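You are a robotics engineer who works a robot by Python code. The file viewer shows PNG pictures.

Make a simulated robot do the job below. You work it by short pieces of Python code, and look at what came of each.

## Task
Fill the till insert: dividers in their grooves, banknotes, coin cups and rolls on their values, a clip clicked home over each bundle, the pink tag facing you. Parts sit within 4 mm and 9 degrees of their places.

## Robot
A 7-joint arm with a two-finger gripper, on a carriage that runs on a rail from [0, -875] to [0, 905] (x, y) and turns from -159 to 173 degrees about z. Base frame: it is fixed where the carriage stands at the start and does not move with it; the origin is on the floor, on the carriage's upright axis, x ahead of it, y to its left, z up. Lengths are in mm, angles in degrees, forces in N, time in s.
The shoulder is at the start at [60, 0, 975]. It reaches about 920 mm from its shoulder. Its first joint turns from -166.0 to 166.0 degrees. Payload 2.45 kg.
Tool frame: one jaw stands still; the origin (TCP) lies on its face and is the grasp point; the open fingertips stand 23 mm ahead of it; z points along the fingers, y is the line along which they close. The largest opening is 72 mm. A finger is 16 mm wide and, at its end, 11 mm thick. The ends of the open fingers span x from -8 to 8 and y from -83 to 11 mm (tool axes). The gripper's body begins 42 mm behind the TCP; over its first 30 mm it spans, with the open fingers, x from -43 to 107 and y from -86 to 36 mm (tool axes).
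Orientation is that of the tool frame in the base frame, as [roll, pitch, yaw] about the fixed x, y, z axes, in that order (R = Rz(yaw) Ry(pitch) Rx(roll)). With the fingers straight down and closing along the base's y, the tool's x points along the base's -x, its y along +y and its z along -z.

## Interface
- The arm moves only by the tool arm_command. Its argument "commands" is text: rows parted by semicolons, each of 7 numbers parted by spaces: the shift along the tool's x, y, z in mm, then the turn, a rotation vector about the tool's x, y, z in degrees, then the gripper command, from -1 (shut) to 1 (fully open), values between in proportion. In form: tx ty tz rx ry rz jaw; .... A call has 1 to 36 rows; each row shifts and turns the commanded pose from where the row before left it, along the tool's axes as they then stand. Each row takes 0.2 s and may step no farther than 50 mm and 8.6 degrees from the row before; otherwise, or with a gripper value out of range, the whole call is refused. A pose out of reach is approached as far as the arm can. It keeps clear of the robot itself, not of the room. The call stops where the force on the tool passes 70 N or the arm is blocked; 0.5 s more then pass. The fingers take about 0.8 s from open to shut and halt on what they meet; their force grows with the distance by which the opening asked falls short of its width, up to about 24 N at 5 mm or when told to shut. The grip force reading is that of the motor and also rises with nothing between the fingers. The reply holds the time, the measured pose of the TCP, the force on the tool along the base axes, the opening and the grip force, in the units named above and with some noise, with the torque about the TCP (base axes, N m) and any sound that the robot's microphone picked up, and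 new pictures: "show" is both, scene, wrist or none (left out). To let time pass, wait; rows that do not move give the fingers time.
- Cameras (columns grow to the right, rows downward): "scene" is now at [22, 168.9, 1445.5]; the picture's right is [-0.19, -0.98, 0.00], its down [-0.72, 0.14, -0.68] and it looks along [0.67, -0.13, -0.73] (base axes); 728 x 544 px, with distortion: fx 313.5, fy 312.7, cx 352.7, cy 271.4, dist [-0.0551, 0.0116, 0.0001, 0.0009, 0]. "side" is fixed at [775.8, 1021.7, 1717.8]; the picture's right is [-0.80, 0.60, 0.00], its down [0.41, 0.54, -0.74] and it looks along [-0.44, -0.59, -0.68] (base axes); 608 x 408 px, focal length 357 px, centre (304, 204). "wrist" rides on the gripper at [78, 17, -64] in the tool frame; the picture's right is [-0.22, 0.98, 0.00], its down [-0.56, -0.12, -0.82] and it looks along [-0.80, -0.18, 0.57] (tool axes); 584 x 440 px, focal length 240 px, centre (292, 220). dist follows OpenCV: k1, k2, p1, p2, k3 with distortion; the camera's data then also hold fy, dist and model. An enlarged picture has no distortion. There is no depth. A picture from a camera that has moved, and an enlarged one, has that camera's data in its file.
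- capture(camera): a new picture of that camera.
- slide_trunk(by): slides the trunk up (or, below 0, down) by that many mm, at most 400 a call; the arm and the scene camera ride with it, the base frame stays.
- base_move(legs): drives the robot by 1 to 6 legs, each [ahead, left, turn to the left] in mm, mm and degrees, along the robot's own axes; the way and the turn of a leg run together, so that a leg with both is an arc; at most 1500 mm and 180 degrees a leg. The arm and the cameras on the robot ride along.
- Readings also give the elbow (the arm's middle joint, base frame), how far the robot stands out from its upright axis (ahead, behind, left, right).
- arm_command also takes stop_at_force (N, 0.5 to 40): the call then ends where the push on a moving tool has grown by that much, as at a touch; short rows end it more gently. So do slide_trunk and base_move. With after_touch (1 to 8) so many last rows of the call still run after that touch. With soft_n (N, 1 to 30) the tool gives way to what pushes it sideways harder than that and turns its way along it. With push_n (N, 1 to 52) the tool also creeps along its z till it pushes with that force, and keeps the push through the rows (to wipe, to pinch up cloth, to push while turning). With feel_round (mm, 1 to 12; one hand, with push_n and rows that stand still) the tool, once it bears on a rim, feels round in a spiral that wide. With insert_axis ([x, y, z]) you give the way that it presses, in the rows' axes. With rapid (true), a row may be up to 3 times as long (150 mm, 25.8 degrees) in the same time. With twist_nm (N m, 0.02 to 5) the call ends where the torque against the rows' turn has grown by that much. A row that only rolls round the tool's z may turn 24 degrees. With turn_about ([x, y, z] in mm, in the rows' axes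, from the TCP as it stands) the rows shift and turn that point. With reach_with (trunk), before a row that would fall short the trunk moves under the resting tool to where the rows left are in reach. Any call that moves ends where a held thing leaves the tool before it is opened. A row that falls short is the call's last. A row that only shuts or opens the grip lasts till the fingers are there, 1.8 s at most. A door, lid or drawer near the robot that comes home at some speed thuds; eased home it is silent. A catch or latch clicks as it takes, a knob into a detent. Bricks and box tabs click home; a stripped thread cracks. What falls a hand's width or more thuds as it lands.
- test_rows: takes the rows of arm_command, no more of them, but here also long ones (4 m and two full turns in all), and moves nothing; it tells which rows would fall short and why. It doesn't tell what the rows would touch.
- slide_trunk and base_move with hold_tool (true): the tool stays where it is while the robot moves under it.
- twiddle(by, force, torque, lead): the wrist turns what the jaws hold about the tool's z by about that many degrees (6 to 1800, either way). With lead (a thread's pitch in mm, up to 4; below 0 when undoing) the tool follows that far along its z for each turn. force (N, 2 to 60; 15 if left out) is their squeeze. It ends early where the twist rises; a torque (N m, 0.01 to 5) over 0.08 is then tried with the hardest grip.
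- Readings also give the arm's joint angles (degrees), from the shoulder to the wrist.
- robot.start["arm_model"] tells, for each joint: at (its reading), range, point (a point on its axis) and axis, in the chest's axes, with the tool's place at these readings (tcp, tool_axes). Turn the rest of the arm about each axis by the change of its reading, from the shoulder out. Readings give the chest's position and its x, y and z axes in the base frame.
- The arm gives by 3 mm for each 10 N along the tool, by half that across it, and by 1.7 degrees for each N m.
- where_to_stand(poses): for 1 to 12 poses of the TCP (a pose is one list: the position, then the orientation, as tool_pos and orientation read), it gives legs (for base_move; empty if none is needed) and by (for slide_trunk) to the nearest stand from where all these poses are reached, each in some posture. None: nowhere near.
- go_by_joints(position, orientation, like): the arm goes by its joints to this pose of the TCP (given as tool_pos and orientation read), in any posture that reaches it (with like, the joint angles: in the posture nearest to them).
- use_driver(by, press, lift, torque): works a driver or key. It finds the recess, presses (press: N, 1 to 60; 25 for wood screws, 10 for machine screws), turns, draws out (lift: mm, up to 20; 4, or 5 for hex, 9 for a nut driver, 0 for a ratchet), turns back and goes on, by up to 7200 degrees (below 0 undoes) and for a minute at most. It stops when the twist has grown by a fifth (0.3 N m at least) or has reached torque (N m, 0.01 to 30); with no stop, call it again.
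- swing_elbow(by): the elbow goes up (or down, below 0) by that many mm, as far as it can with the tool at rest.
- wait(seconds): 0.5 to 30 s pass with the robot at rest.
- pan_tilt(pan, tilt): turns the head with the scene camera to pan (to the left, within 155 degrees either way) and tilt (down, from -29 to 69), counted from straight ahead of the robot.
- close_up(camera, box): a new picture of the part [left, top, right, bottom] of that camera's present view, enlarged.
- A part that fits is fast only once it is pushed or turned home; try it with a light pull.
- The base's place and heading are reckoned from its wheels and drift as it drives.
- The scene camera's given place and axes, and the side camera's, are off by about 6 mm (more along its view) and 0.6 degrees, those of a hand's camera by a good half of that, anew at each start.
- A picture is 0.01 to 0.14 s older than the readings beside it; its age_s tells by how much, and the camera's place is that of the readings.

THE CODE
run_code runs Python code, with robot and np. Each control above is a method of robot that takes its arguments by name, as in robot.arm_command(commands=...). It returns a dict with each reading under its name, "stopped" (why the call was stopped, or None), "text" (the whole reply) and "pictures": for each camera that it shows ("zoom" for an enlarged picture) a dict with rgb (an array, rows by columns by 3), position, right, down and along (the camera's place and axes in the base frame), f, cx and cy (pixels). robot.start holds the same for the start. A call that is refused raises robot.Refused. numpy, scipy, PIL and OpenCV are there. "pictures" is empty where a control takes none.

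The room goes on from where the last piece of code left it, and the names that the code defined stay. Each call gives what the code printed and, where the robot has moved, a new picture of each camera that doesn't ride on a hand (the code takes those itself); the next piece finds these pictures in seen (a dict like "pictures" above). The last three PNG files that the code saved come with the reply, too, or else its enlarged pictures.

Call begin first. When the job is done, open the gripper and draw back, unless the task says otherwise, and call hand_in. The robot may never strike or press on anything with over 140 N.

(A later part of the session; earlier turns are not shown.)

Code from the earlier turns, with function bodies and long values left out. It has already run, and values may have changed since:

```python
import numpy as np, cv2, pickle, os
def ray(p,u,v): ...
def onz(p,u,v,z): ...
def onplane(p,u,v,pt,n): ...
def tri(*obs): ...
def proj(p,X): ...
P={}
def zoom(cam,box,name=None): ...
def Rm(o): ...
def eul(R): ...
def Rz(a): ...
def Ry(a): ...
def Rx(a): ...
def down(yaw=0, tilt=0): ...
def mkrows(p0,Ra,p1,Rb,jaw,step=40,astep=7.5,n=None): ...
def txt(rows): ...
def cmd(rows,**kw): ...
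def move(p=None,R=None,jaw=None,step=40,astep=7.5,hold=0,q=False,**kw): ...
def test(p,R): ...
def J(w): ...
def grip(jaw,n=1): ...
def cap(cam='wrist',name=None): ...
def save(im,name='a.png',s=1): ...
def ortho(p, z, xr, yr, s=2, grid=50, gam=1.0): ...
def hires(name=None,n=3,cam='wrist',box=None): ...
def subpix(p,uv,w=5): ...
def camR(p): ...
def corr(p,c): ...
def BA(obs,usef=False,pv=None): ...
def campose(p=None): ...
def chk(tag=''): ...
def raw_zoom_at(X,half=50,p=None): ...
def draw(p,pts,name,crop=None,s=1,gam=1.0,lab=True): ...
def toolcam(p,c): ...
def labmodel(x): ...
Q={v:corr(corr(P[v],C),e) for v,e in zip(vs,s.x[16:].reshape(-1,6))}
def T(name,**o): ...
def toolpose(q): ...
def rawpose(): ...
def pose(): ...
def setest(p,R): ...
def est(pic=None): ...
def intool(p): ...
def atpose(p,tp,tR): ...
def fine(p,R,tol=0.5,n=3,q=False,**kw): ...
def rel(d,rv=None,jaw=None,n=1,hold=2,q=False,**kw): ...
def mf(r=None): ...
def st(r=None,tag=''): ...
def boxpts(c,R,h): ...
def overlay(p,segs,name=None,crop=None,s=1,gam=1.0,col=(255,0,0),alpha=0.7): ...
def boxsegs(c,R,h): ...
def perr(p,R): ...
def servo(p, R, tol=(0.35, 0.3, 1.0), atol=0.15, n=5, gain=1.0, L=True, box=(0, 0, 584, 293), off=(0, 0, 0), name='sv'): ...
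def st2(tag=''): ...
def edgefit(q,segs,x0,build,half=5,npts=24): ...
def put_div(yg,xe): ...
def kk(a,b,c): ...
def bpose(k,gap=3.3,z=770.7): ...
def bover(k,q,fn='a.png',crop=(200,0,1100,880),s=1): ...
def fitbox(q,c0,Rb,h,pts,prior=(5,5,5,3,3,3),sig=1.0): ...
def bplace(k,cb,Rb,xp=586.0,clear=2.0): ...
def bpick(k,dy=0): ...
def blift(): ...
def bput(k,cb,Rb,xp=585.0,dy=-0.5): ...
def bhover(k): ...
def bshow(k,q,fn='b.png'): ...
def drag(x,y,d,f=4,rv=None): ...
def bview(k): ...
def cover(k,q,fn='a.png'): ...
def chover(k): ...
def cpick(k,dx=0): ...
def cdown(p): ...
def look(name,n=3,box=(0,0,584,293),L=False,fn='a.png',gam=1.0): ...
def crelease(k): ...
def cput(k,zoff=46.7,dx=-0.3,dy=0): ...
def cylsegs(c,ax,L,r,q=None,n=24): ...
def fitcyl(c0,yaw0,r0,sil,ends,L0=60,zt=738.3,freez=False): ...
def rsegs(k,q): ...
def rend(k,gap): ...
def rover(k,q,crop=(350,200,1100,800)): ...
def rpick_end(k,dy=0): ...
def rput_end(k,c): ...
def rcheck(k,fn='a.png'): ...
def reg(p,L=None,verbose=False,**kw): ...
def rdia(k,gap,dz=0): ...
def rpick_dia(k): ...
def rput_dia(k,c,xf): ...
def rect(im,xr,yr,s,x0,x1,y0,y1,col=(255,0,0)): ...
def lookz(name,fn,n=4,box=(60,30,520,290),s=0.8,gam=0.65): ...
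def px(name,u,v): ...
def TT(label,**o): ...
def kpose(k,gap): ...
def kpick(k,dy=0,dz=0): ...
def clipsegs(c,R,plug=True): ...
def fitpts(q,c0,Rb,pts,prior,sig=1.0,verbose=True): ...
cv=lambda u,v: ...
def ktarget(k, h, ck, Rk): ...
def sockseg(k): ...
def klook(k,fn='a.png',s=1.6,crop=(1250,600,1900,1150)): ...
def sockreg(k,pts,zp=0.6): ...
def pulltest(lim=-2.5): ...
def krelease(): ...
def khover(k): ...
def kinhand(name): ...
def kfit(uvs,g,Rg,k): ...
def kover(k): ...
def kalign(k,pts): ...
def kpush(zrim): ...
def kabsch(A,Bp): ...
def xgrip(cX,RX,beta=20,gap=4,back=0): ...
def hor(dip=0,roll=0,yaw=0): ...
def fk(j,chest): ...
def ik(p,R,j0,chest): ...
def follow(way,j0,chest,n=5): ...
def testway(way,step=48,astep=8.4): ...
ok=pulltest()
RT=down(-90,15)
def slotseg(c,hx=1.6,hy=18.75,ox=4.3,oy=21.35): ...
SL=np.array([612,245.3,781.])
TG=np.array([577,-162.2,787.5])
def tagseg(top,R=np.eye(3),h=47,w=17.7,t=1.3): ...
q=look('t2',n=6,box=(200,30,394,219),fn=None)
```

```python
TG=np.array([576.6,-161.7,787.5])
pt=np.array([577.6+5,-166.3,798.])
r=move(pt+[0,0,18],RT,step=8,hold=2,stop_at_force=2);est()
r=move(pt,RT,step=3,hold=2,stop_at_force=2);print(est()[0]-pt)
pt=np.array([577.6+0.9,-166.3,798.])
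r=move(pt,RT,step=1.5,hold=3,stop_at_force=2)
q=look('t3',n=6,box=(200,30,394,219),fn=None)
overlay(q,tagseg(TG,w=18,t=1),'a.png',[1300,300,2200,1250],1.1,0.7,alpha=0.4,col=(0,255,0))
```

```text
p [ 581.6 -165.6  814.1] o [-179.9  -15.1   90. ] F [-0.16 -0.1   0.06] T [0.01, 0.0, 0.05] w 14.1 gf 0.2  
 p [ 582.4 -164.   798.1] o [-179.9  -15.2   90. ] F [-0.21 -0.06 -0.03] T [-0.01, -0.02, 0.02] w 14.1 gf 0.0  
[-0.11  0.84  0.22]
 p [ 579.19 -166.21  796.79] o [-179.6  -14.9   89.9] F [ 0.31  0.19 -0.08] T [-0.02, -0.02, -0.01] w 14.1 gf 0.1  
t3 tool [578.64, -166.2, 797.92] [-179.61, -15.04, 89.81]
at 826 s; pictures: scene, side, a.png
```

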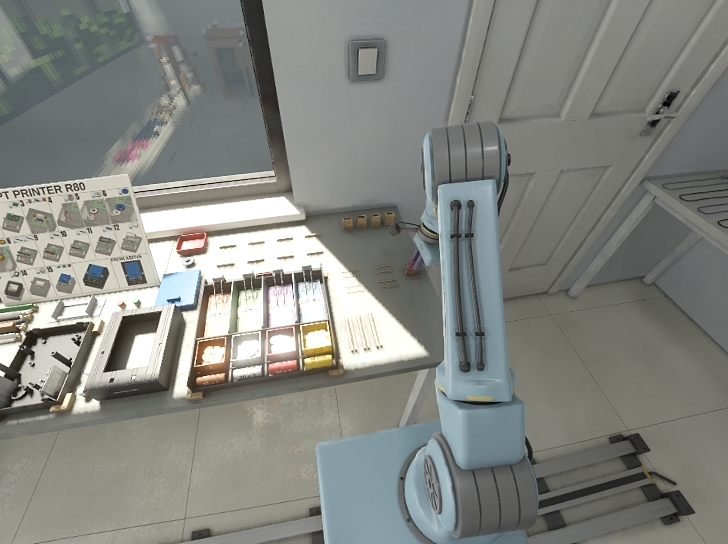

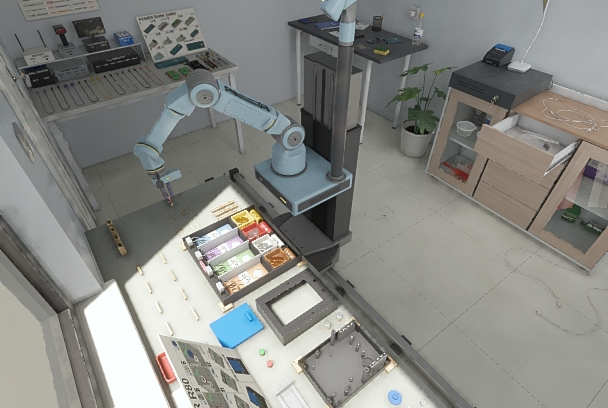

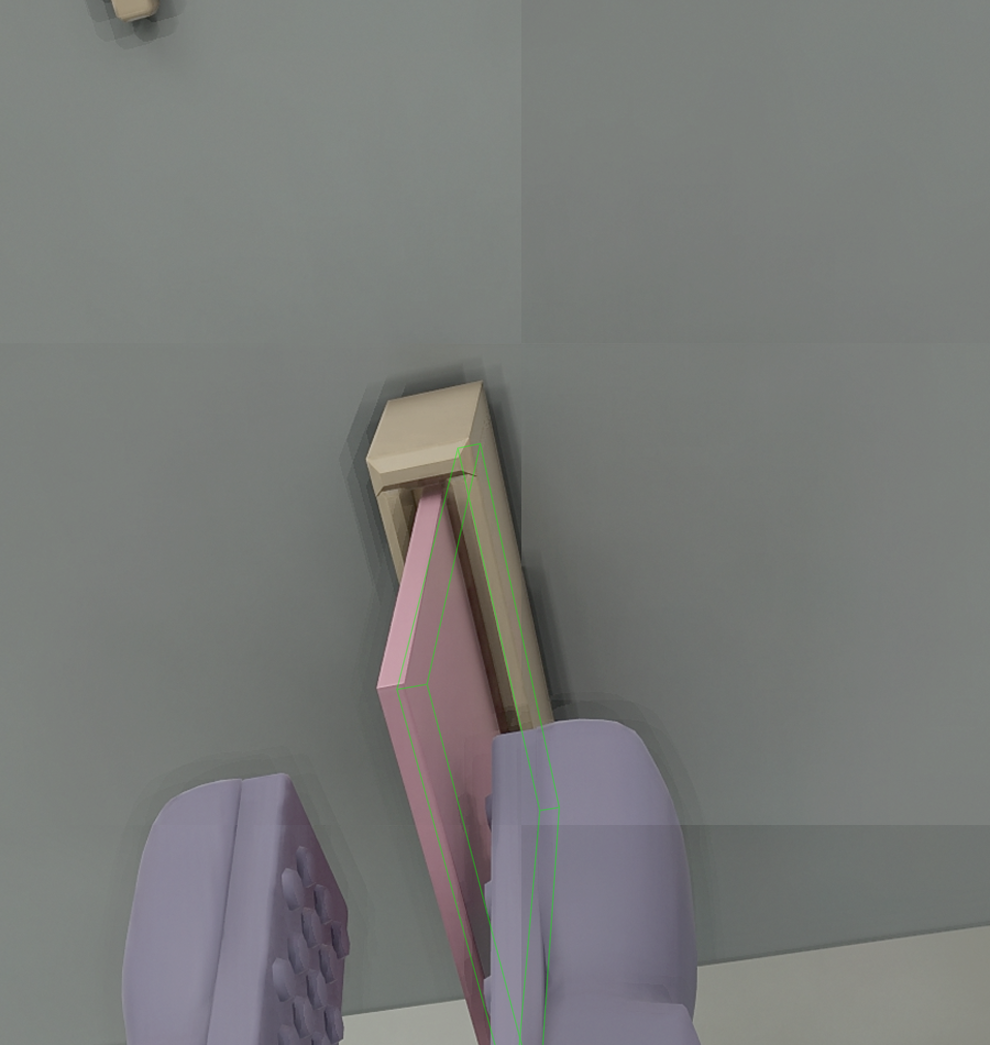

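```python
r=rel([-2.5,0,0],n=2,hold=3,stop_at_force=2)
q=look('t4',n=6,box=(200,73,297,219),fn=None)
qt=intool(P['t4'])
tp,tR=pose()
# tag as it would lie against the fixed jaw
RTg=RT.T
cT=RT.T@(np.array([tp[0]-1.0,TG[1],TG[2]])-tp);cT[1]=-1.0;print(cT)
overlay(qt,tagseg(cT,RTg,w=18,t=1),'a.png',[1400,600,1782,1300],1.5,0.7,alpha=0.4,col=(0,255,0))
```

```text
p [ 576.39 -166.31  797.59] o [-179.6  -14.9   89.9] F [0.47 0.17 0.08] T [-0.01, -0.03, 0.02] w 14.1 gf 0.1  
t4 tool [576.9, -167.2, 798.36] [-179.68, -14.92, 89.91]
[ 2.5  -1.   11.91]
at 827 s; pictures: scene, side, a.png
```

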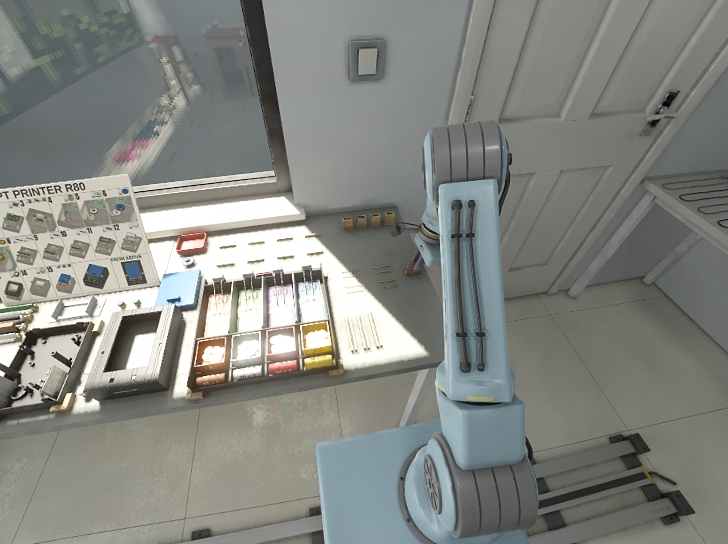

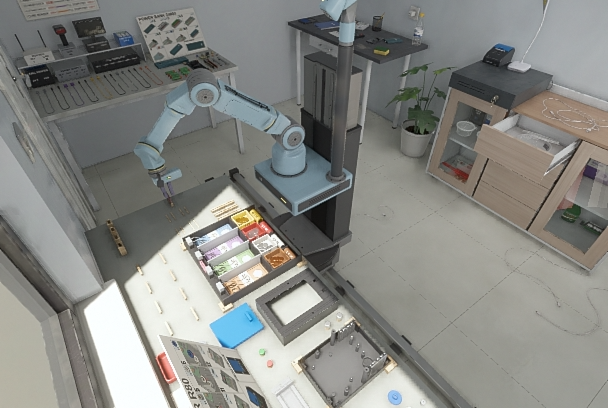

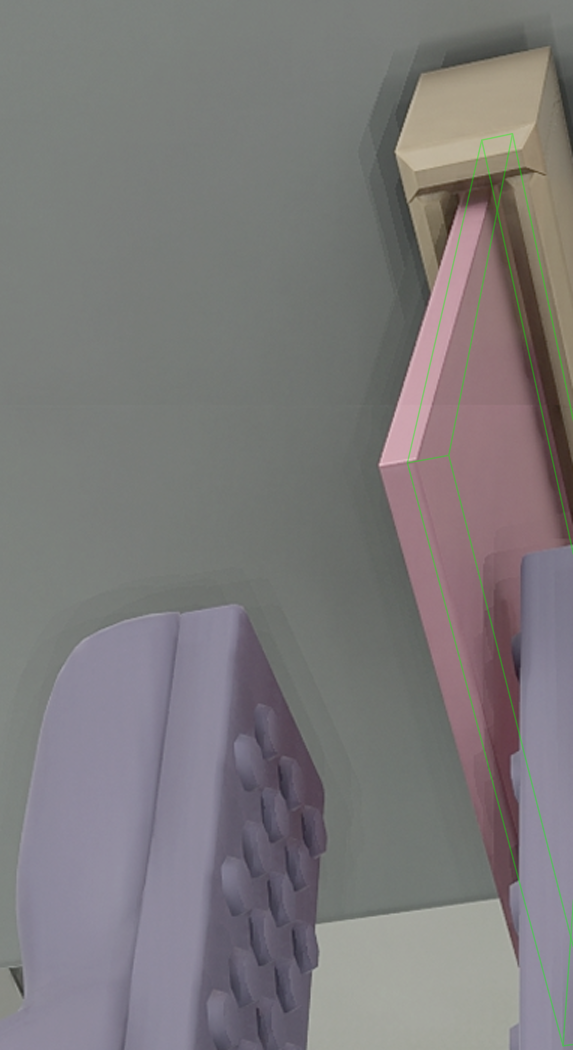

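```python
grip(J(5));grip(-1,2);g6,Rg6=est();print(g6)
r=rel([0,0,6],n=4,hold=2,stop_at_force=6)
r=rel([0,0,12],n=5,hold=2,stop_at_force=6)
r=rel([0,0,30],n=4,hold=2,stop_at_force=6)
q=look('t5',n=6,box=(200,73,394,219),fn=None)
qt=intool(P['t5'])
cT=Rg6.T@(TG-g6);cT[1]=-0.8;print(cT)
overlay(qt,tagseg(cT,RTg,w=18,t=1),'a.png',[1500,600,1900,1300],1.5,0.7,alpha=0.4,col=(0,255,0))
```

```text
p [ 576.49 -166.31  797.59] o [-179.6  -14.9   89.9] F [0.38 0.04 0.31] T [0.0, 0.0, 0.0] w 3.9 gf 0.1  
 p [ 576.29 -166.31  797.59] o [-179.6  -14.9   89.9] F [0.16 0.22 0.2 ] T [-0.01, -0.01, 0.03] w 1.6 gf 19.8  
[ 576.79 -167.19  798.36]
 p [ 575.99 -165.91  804.39] o [-179.6  -14.9   89.9] F [ 0.31  0.15 -0.35] T [-0.01, -0.01, -0.01] w 1.6 gf 20.1  
 p [ 577.29 -165.91  815.39] o [-179.6  -14.9   89.9] F [0.27 0.59 0.25] T [0.01, -0.03, -0.03] w 1.6 gf 20.3  
 p [ 575.89 -165.71  844.69] o [-179.6  -14.9   89.9] F [0.22 0.55 0.34] T [0.0, 0.0, 0.0] w 1.6 gf 20.0  
t5 tool [575.19, -166.27, 845.09] [-179.64, -14.94, 89.83]
[ 2.51 -0.8  11.91]
at 833 s; pictures: scene, side, a.png
```

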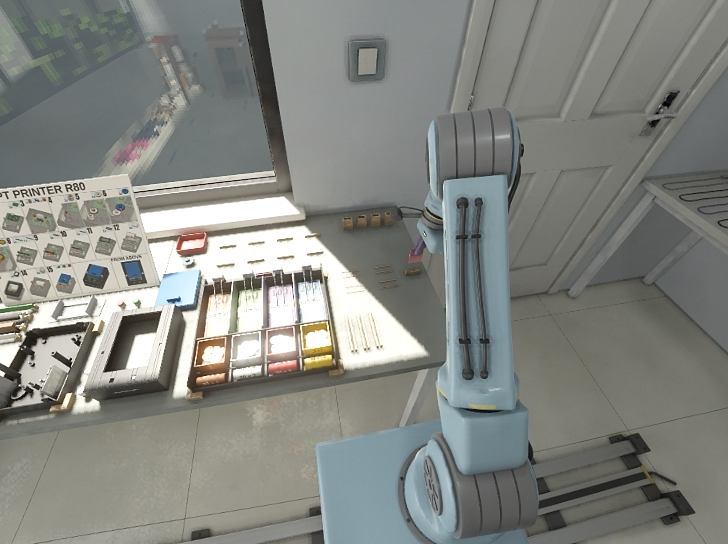

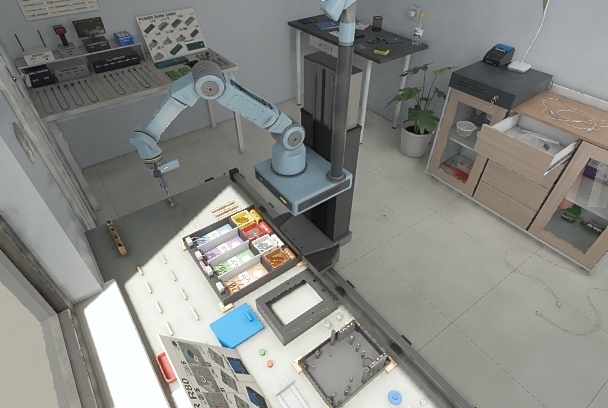

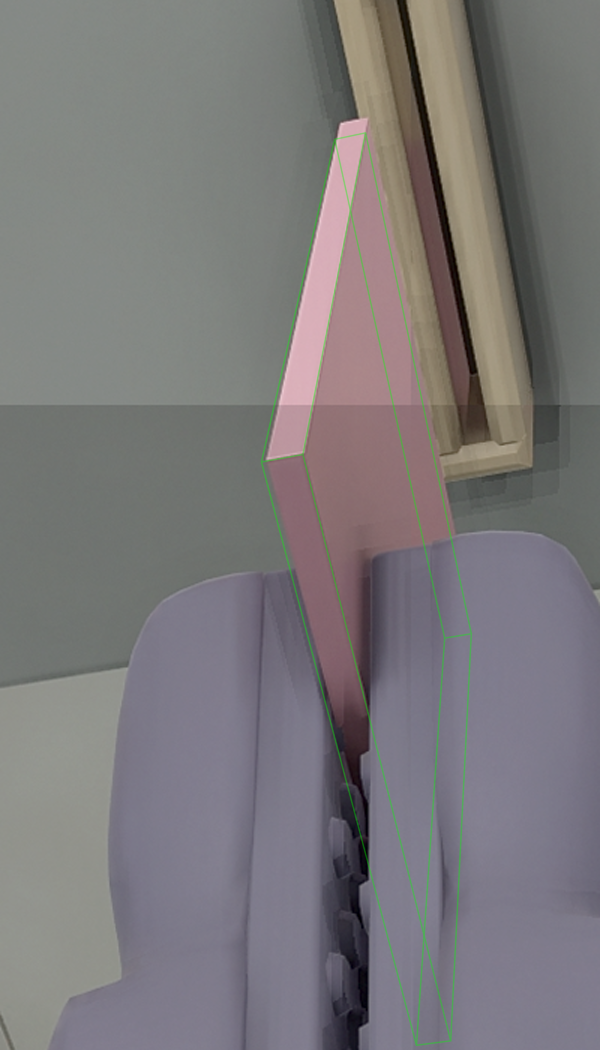

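```python
bT=cT+RTg@[0,0,-50]
def tpose(h): return SL+[0,0,h]-RT@bT
print(tpose(0))
rel([0,0,55],n=3,q=True)
p=tpose(5)
move([p[0],p[1],900],RT,step=28,hold=1,q=True);est()
r=move(tpose(22),RT,step=10,hold=2,stop_at_force=2,q=True);est()
r=move(tpose(5),RT,step=4,hold=3,stop_at_force=2)
def tlook(fn='a.png'):
    q=look('s2',n=6,box=(245,73,342,219),fn=None);tp,tR=pose()
    im=overlay(q,slotseg(SL),None,[1560,520,1920,1130],2,0.8,alpha=0.5,col=(0,200,0))
    sh=boxsegs(np.r_[(tp+tR@bT)[:2],781.],tR@RTg,[1,18,0.01])
    im2=overlay(q,sh,None,[1560,520,1920,1130],2,0.8,alpha=0.6,col=(0,0,255))
    save(np.hstack([im,im2]),fn);print('bottom',tp+tR@bT-SL);return q
q=tlook()
```

```text
[612.8  239.79 841.85]
 p [611.79 239.81 849.51] o [-179.6  -15.4   89.9] F [ 0.27 -0.31  0.1 ] T [0.0, -0.04, -0.01] w 1.6 gf 20.4  
s2 tool [612.7, 239.53, 849.46] [-179.69, -15.44, 89.96]
bottom [-0.43  0.2   7.66]
at 841 s; pictures: scene, side, a.png
```

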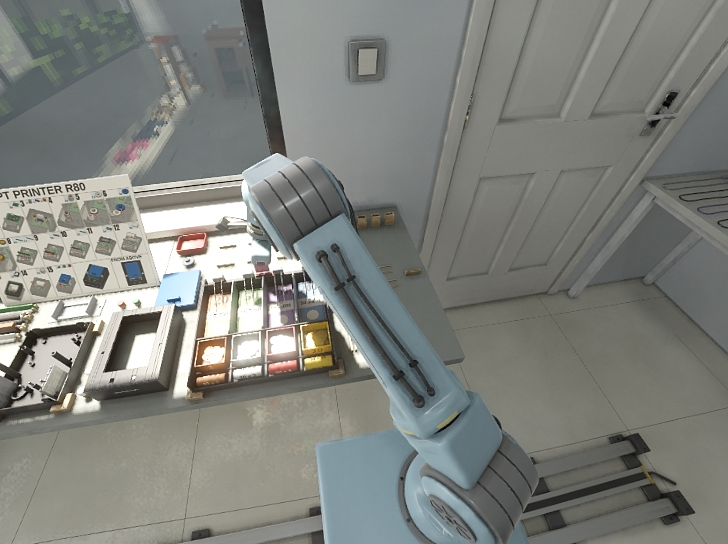

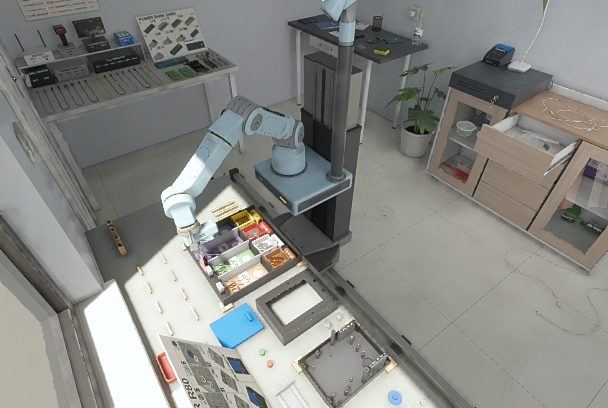

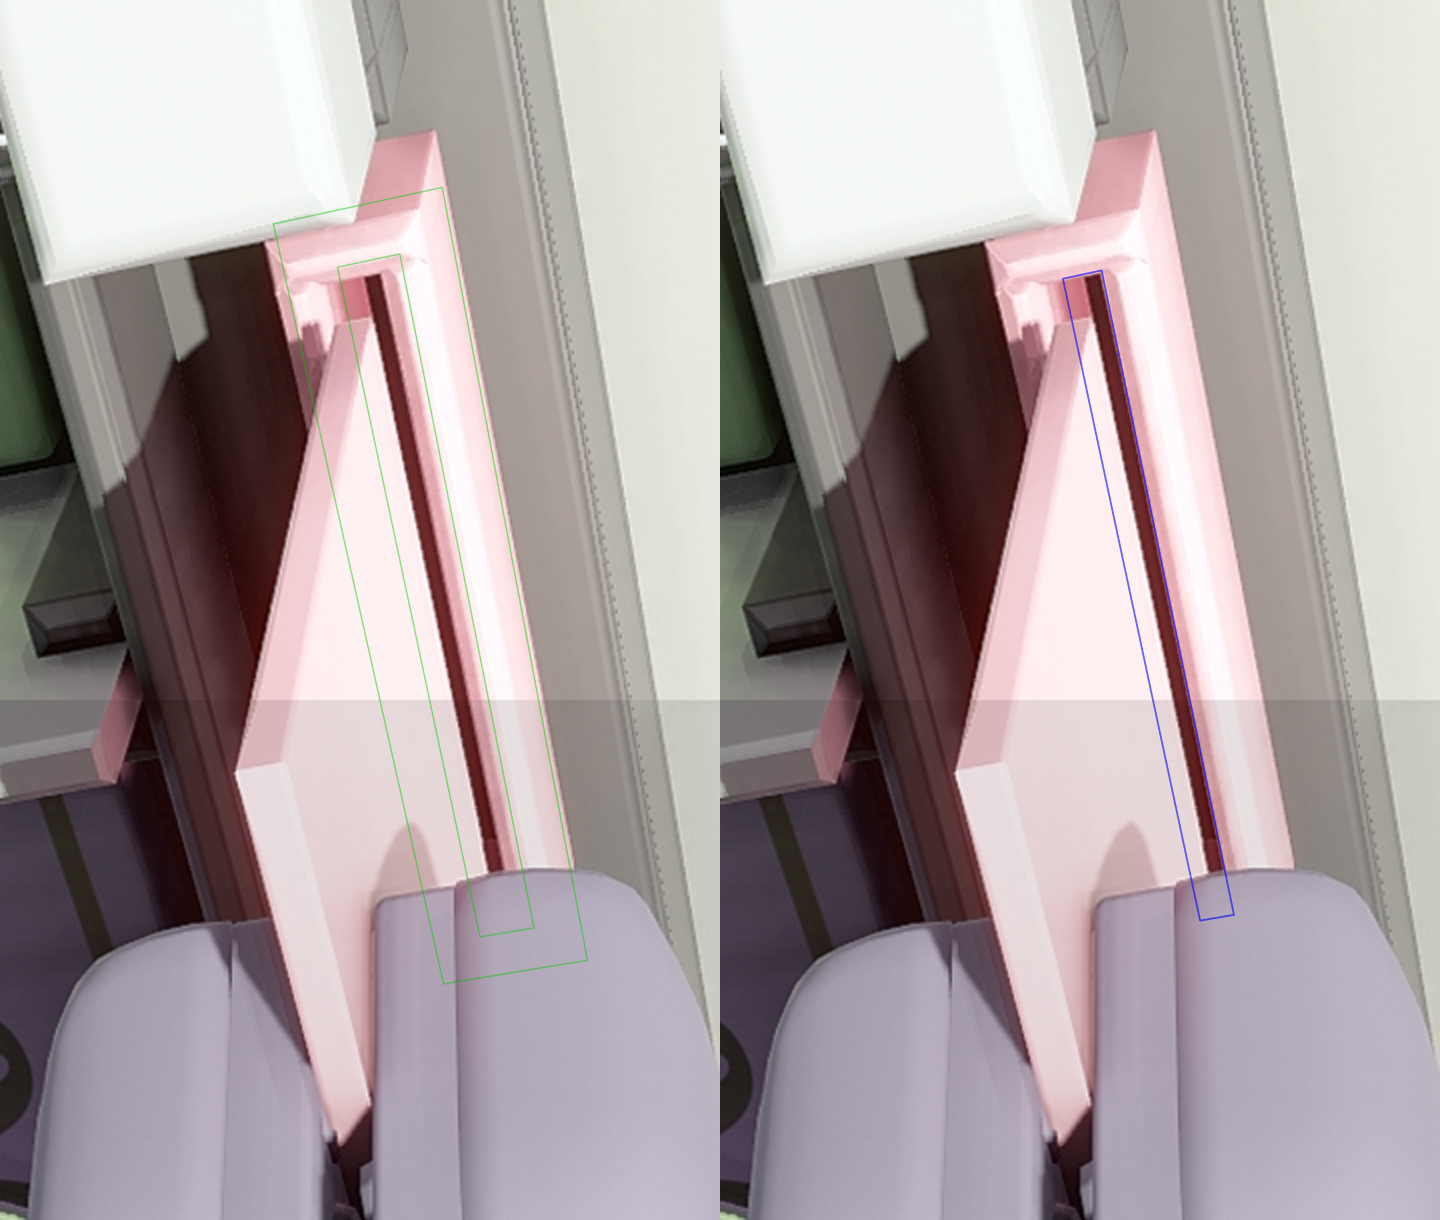

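```python
r=rel([0,-0.7,-5],n=4,hold=3,stop_at_force=2)
q=tlook('b.png')
```

```text
p [613.39 240.51 843.31] o [-179.6  -15.4   89.9] F [-0.12  0.16 -0.13] T [-0.04, 0.02, -0.01] w 1.6 gf 20.5  
s2 tool [613.83, 240.08, 842.96] [-179.63, -15.27, 89.94]
bottom [0.65 0.57 1.14]
at 843 s; pictures: scene, side, b.png
```

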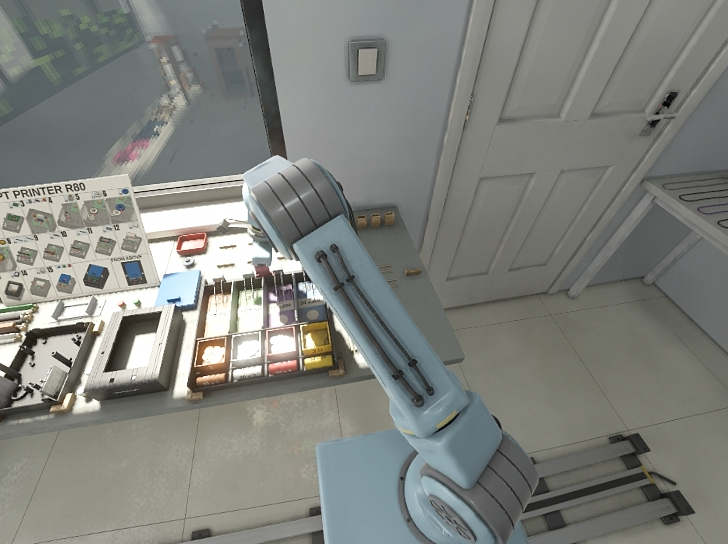

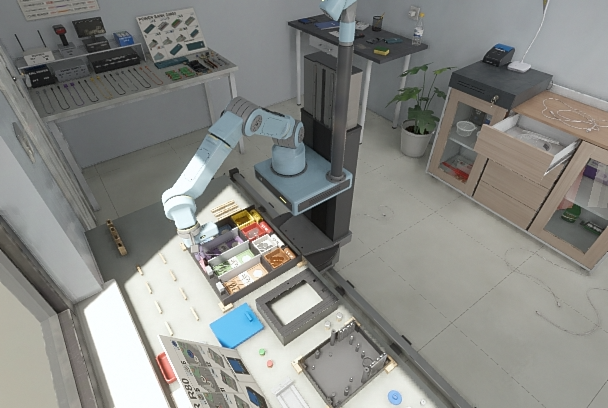

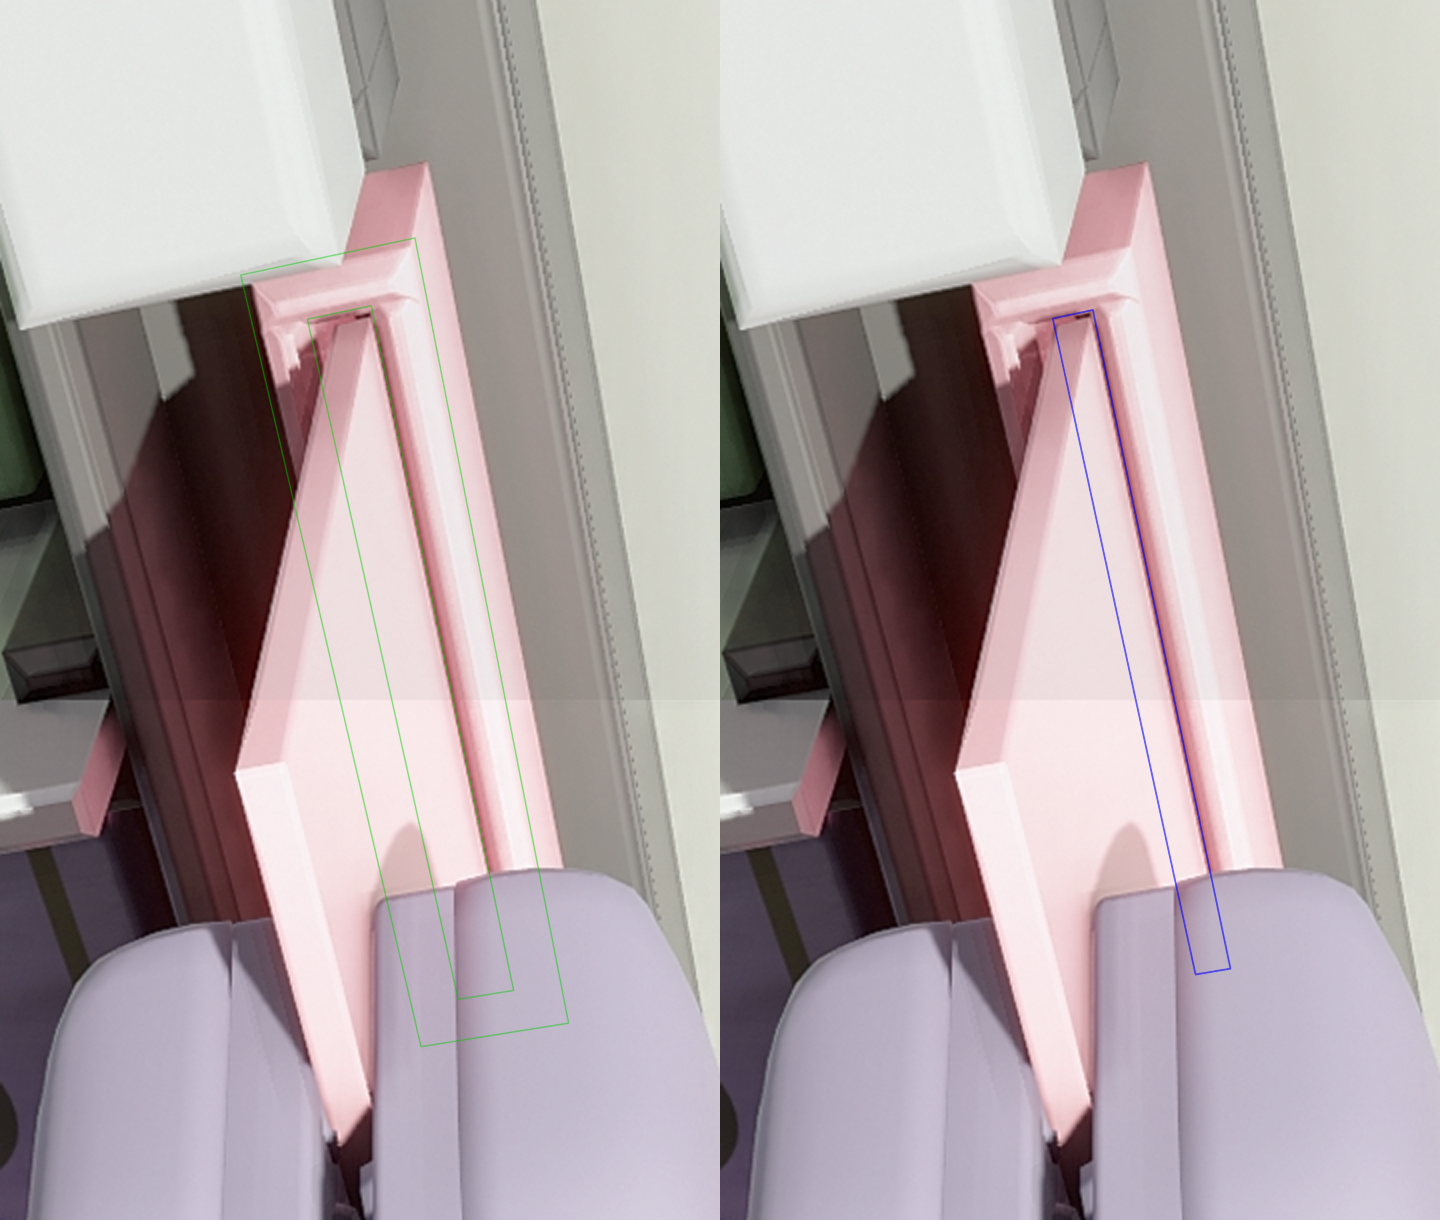

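```python
r=rel([-0.3,-0.6,-4],n=4,hold=3,stop_at_force=2.5)
for i in range(3):
    if r['stopped'] or mf()[2]>2: break
    f=mf();lat=np.clip(f[:2]*0.2,-0.6,0.6)*(np.abs(f[:2])>0.8)
    r=rel([lat[0],lat[1],-3],n=3,hold=3,stop_at_force=2.5)
q=tlook('b.png')
```

```text
p [613.49 239.21 838.31] o [-179.6  -15.4   89.9] F [-0.39 -0.47 -0.13] T [-0.01, 0.0, 0.02] w 1.6 gf 19.7  
 p [613.49 239.41 834.91] o [-179.6  -15.4   89.9] F [ 0.    0.02 -0.05] T [0.01, -0.01, 0.03] w 1.6 gf 19.6  
 p [613.49 239.91 832.71] o [-179.6  -15.4   89.9] F [ 0.04 -0.22  0.29] T [0.01, -0.03, 0.0] w 1.6 gf 19.9  
 p [612.89 239.71 829.51] o [-179.6  -15.4   89.9] F [0.06 1.1  0.06] T [0.02, 0.02, 0.0] w 1.6 gf 20.1  
s2 tool [613.09, 238.96, 830.21] [-179.68, -15.3, 89.88]
bottom [ -0.03  -0.51 -11.61]
at 849 s; pictures: scene, side, b.png
```

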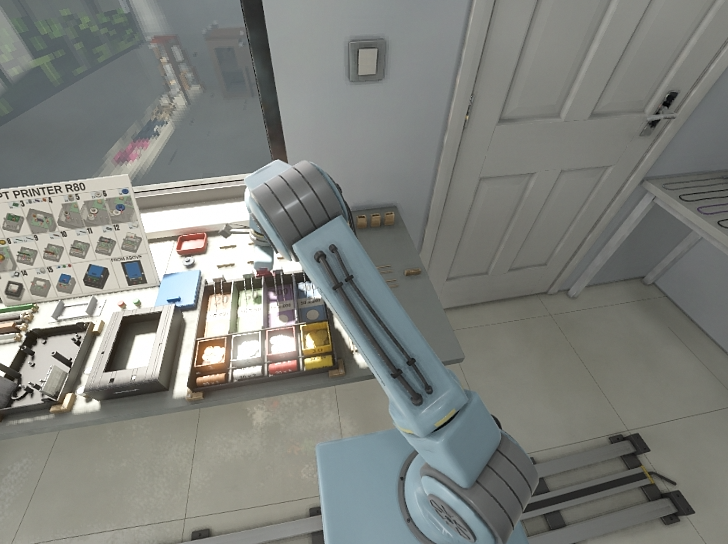

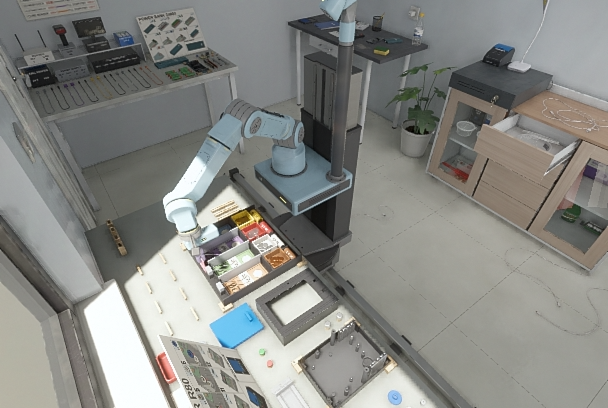

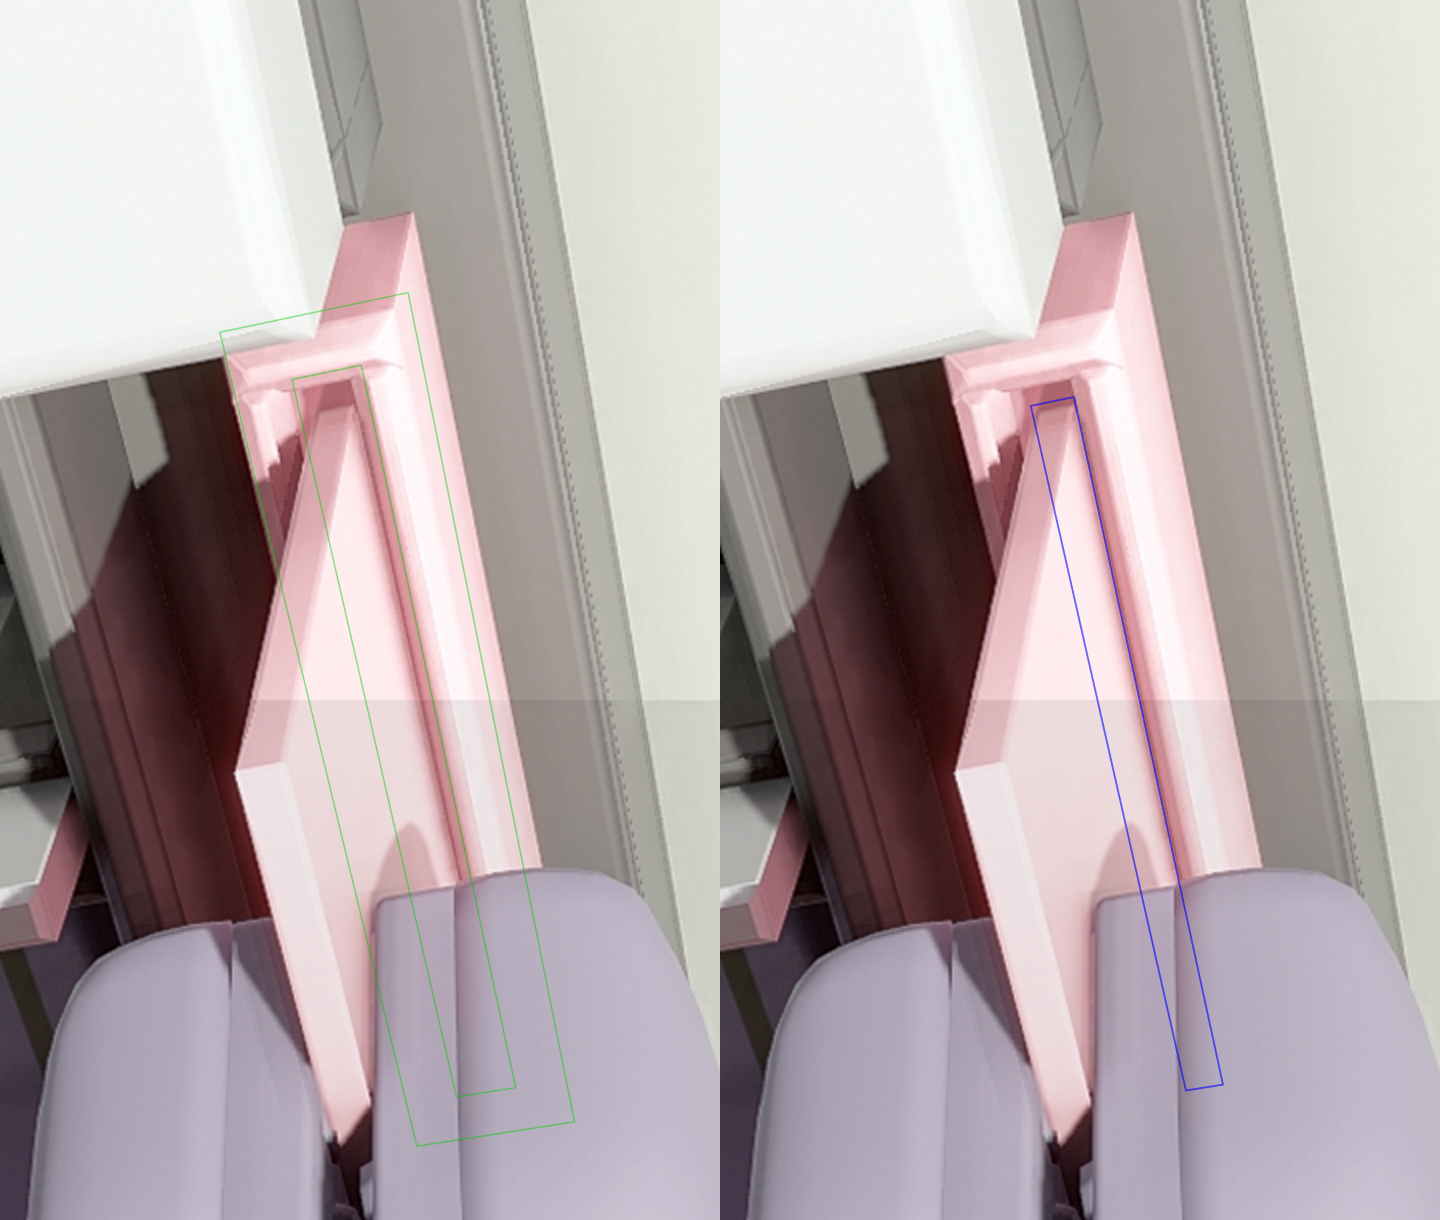

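```python
r=rel([0,0.6,-2],n=2,hold=3,stop_at_force=2.5)
for i in range(6):
    if r['stopped'] or mf()[2]>2 or pose()[0][2]<819: break
    f=mf();lat=np.clip(f[:2]*0.2,-0.6,0.6)*(np.abs(f[:2])>0.8)
    r=rel([lat[0],lat[1],-2],n=2,hold=3,stop_at_force=2.5)
q=tlook('b.png')
```

```text
p [613.49 239.51 828.41] o [-179.6  -15.4   89.9] F [0.3 0.1 0.4] T [0.01, 0.02, 0.02] w 1.6 gf 20.0 stopped in row 3: the force on the tool changed by as much as was aske 
s2 tool [613.19, 238.33, 828.88] [-179.63, -15.29, 89.9]
bottom [  0.01  -1.16 -12.93]
at 850 s; pictures: scene, side, b.png
```

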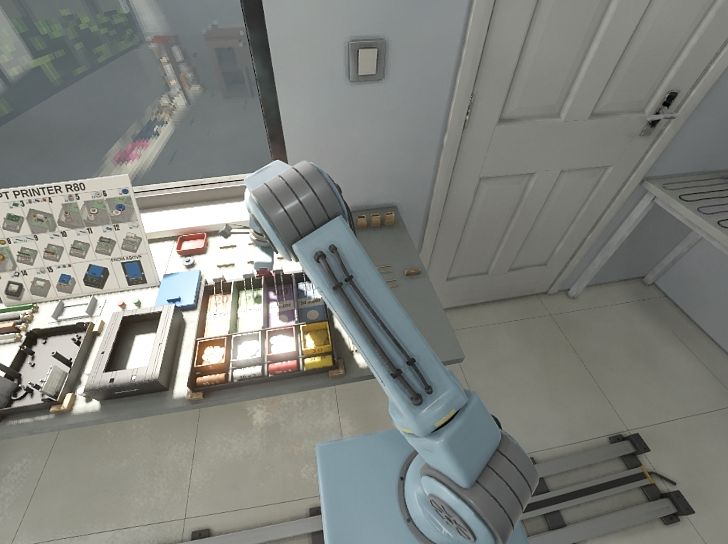

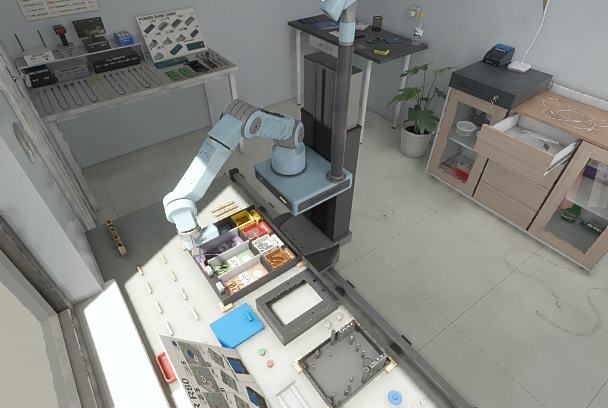

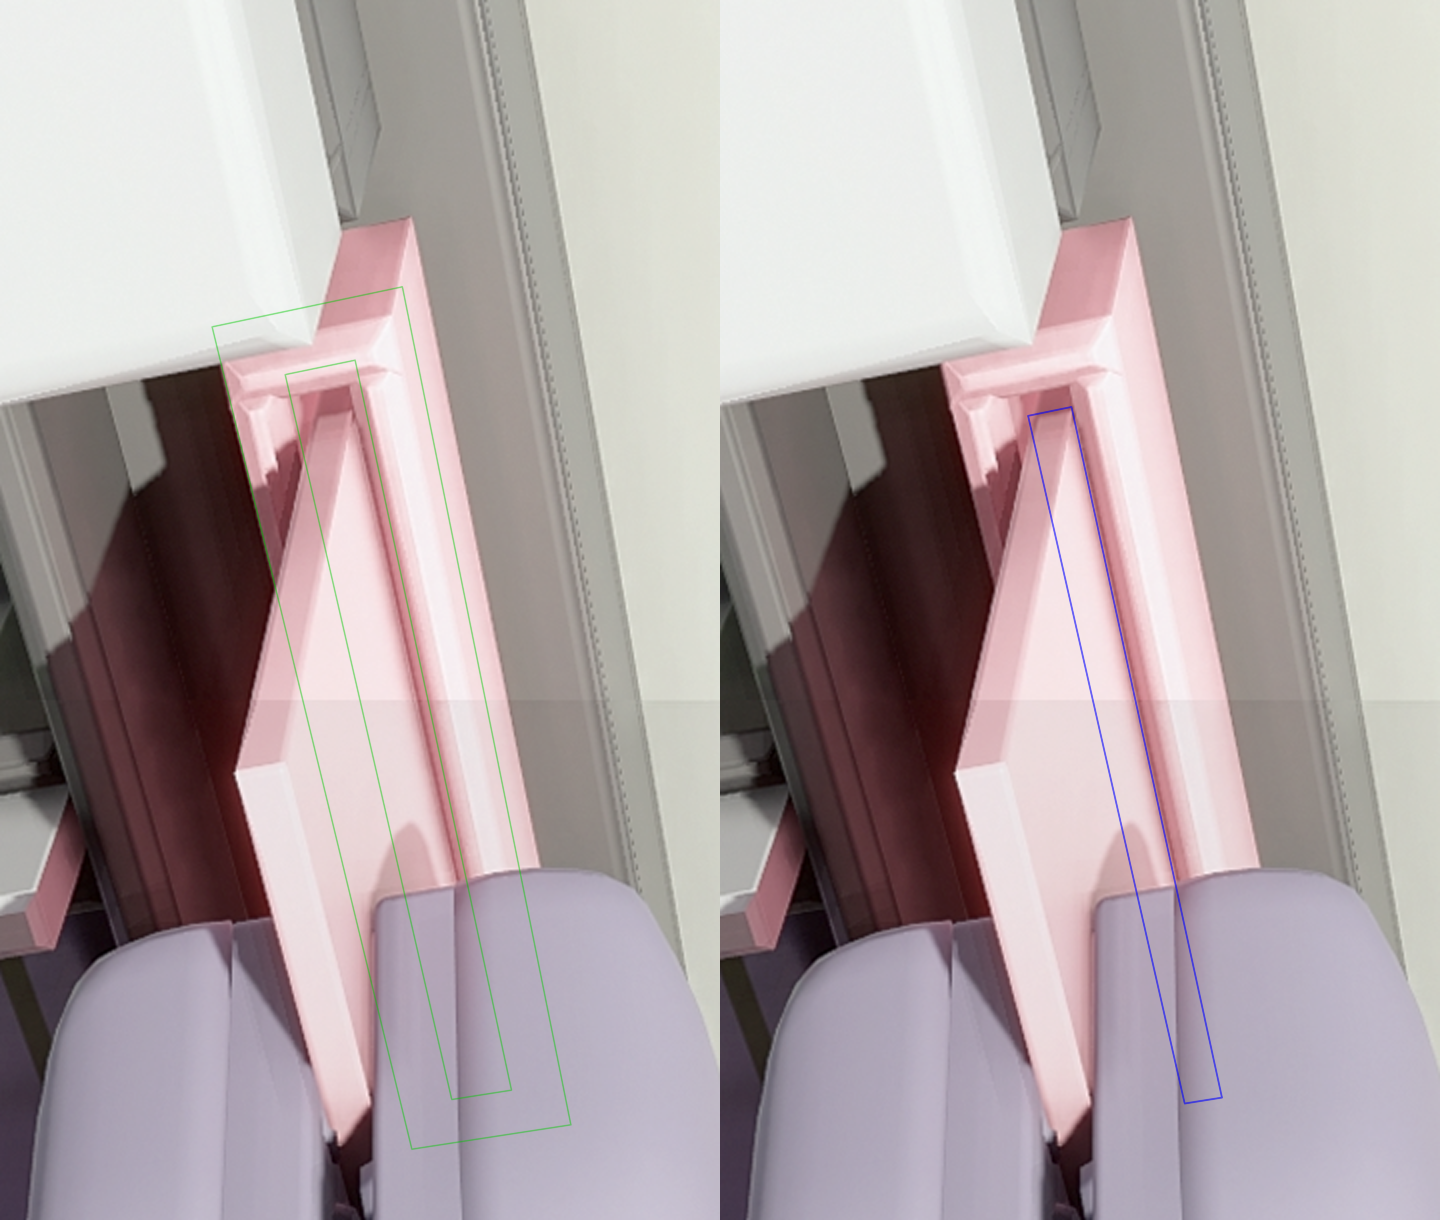

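```python
for i in range(5):
    r=rel([0,0.2,-1.0],n=1,hold=3)
    if mf()[2]>6: break
print(est()[0])
```

```text
p [613.49 239.61 828.41] o [-179.6  -15.4   89.9] F [-0.37  0.51  2.64] T [-0.02, 0.01, -0.04] w 1.6 gf 19.7  
 p [613.49 239.61 828.31] o [-179.6  -15.4   89.9] F [-0.14  0.77  5.11] T [-0.04, 0.0, -0.02] w 1.6 gf 20.1  
 p [613.49 239.6  828.3 ] o [-179.7  -15.2   89.9] F [-0.49  0.34  6.32] T [-0.07, 0.02, -0.01] w 1.6 gf 20.0  
[613.14 238.4  828.78]
at 852 s; pictures: scene, side
```

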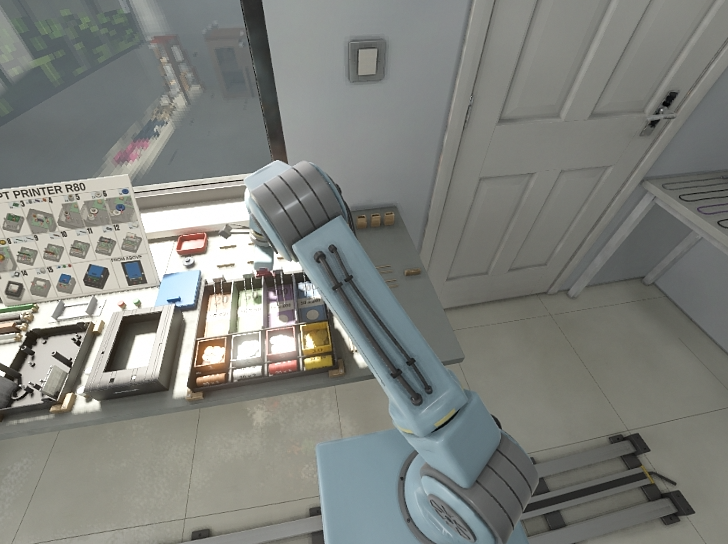

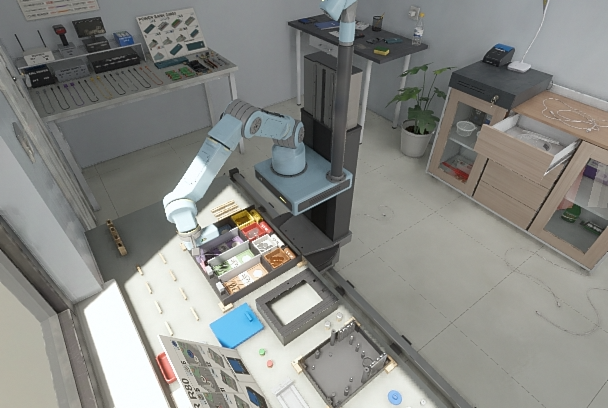

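```python
q=Q['s2']
print('sleeve foot',onplane(q,1560+412/2,520+216/2,[0,266.65,0],[0,1,0]),onplane(q,1560+412/2,520+216/2,[616.3,0,0],[1,0,0]))
rel([0,0,1.5],n=1,hold=3)
grip(J(13));rel([4.5,0,0],n=2,q=True);rel([0,0,30],n=6,q=True,stop_at_force=3)
q=look('s3',n=6,box=(200,30,394,219),fn=None)
overlay(q,tagseg([612,245.3,818],h=50,w=18,t=1),'a.png',[1300,300,2200,1250],1.1,0.9,alpha=0.4,col=(0,200,0))
```

```text
sleeve foot [616.07 266.65 769.94] [616.3  267.15 771.97]
 p [613.49 239.6  828.3 ] o [-179.6  -15.3   89.9] F [-0.1   0.4   4.51] T [-0.04, 0.01, 0.01] w 1.6 gf 19.9  
 p [613.49 239.5  828.4 ] o [-179.6  -15.3   89.9] F [-0.23  0.12  0.38] T [-0.03, 0.03, -0.01] w 12.9 gf 0.1  
s3 tool [617.77, 239.62, 856.61] [-179.7, -15.26, 89.82]
at 857 s; pictures: scene, side, a.png
```

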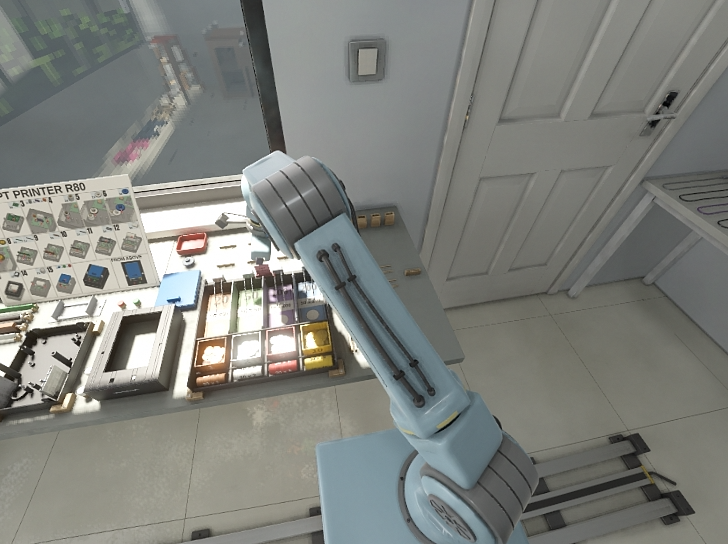

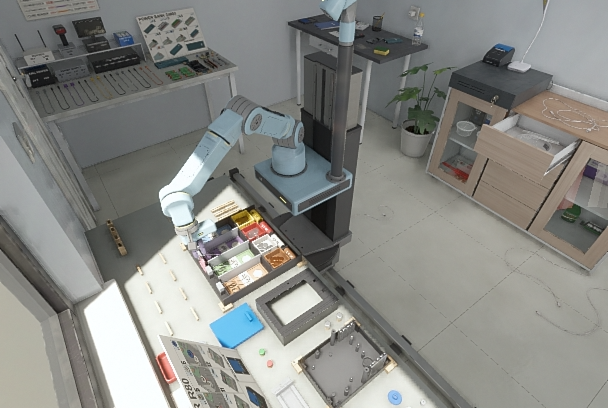

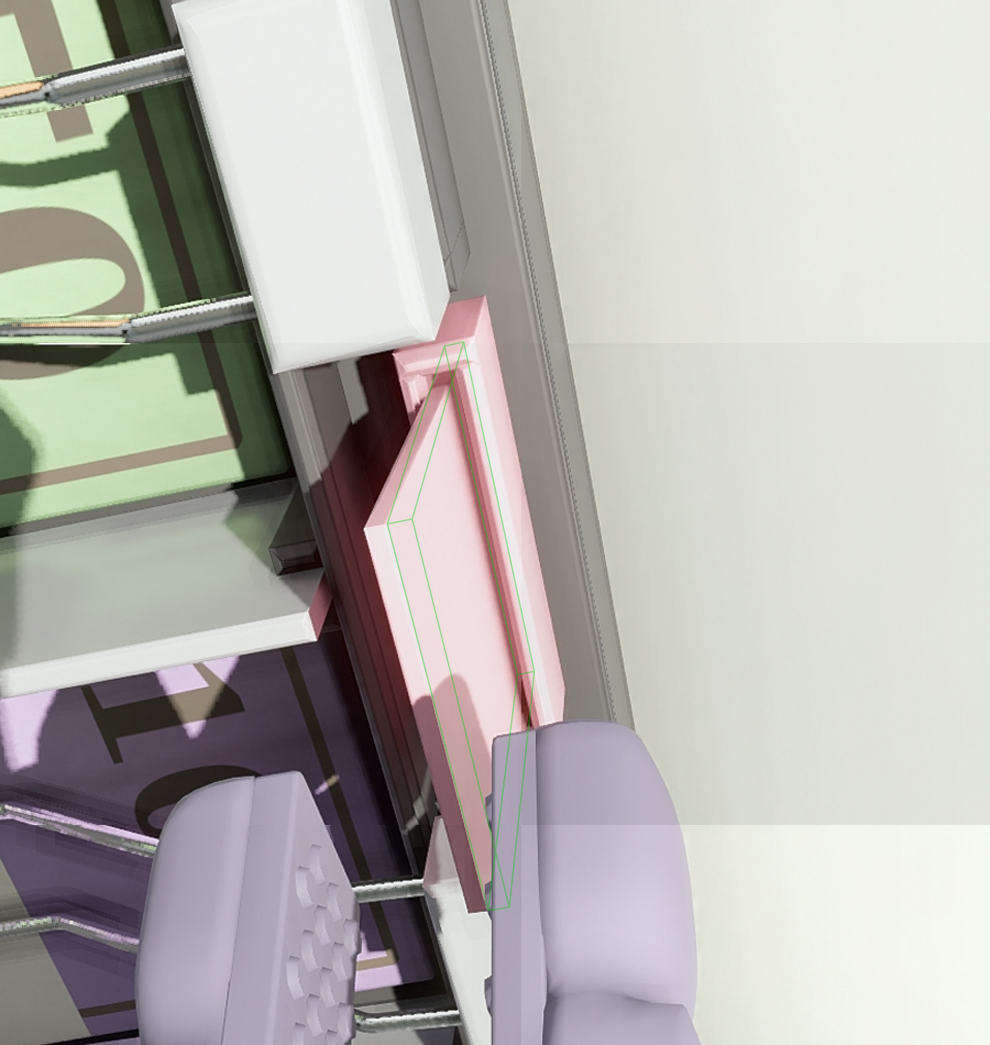

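```python
rel([0,0,70],n=3,q=True)
RF=down(0,35)
print(test([430,228,990],RF))
move([430,228,1000],RF,jaw=1,step=25,astep=6,hold=2)
q=look('f1',n=3,box=(0,0,584,293),gam=0.8)
```

```text
every row is in reach
 p [ 429.27  224.   1000.55] o [ 179.7  -34.8 -179.8] F [-0.06 -0.13  0.08] T [-0.01, -0.02, -0.01] w 71.7 gf 0.1  
f1 tool [429.2, 224.21, 1000.54] [179.53, -34.78, -179.75]
at 862 s; pictures: scene, side, a.png
```

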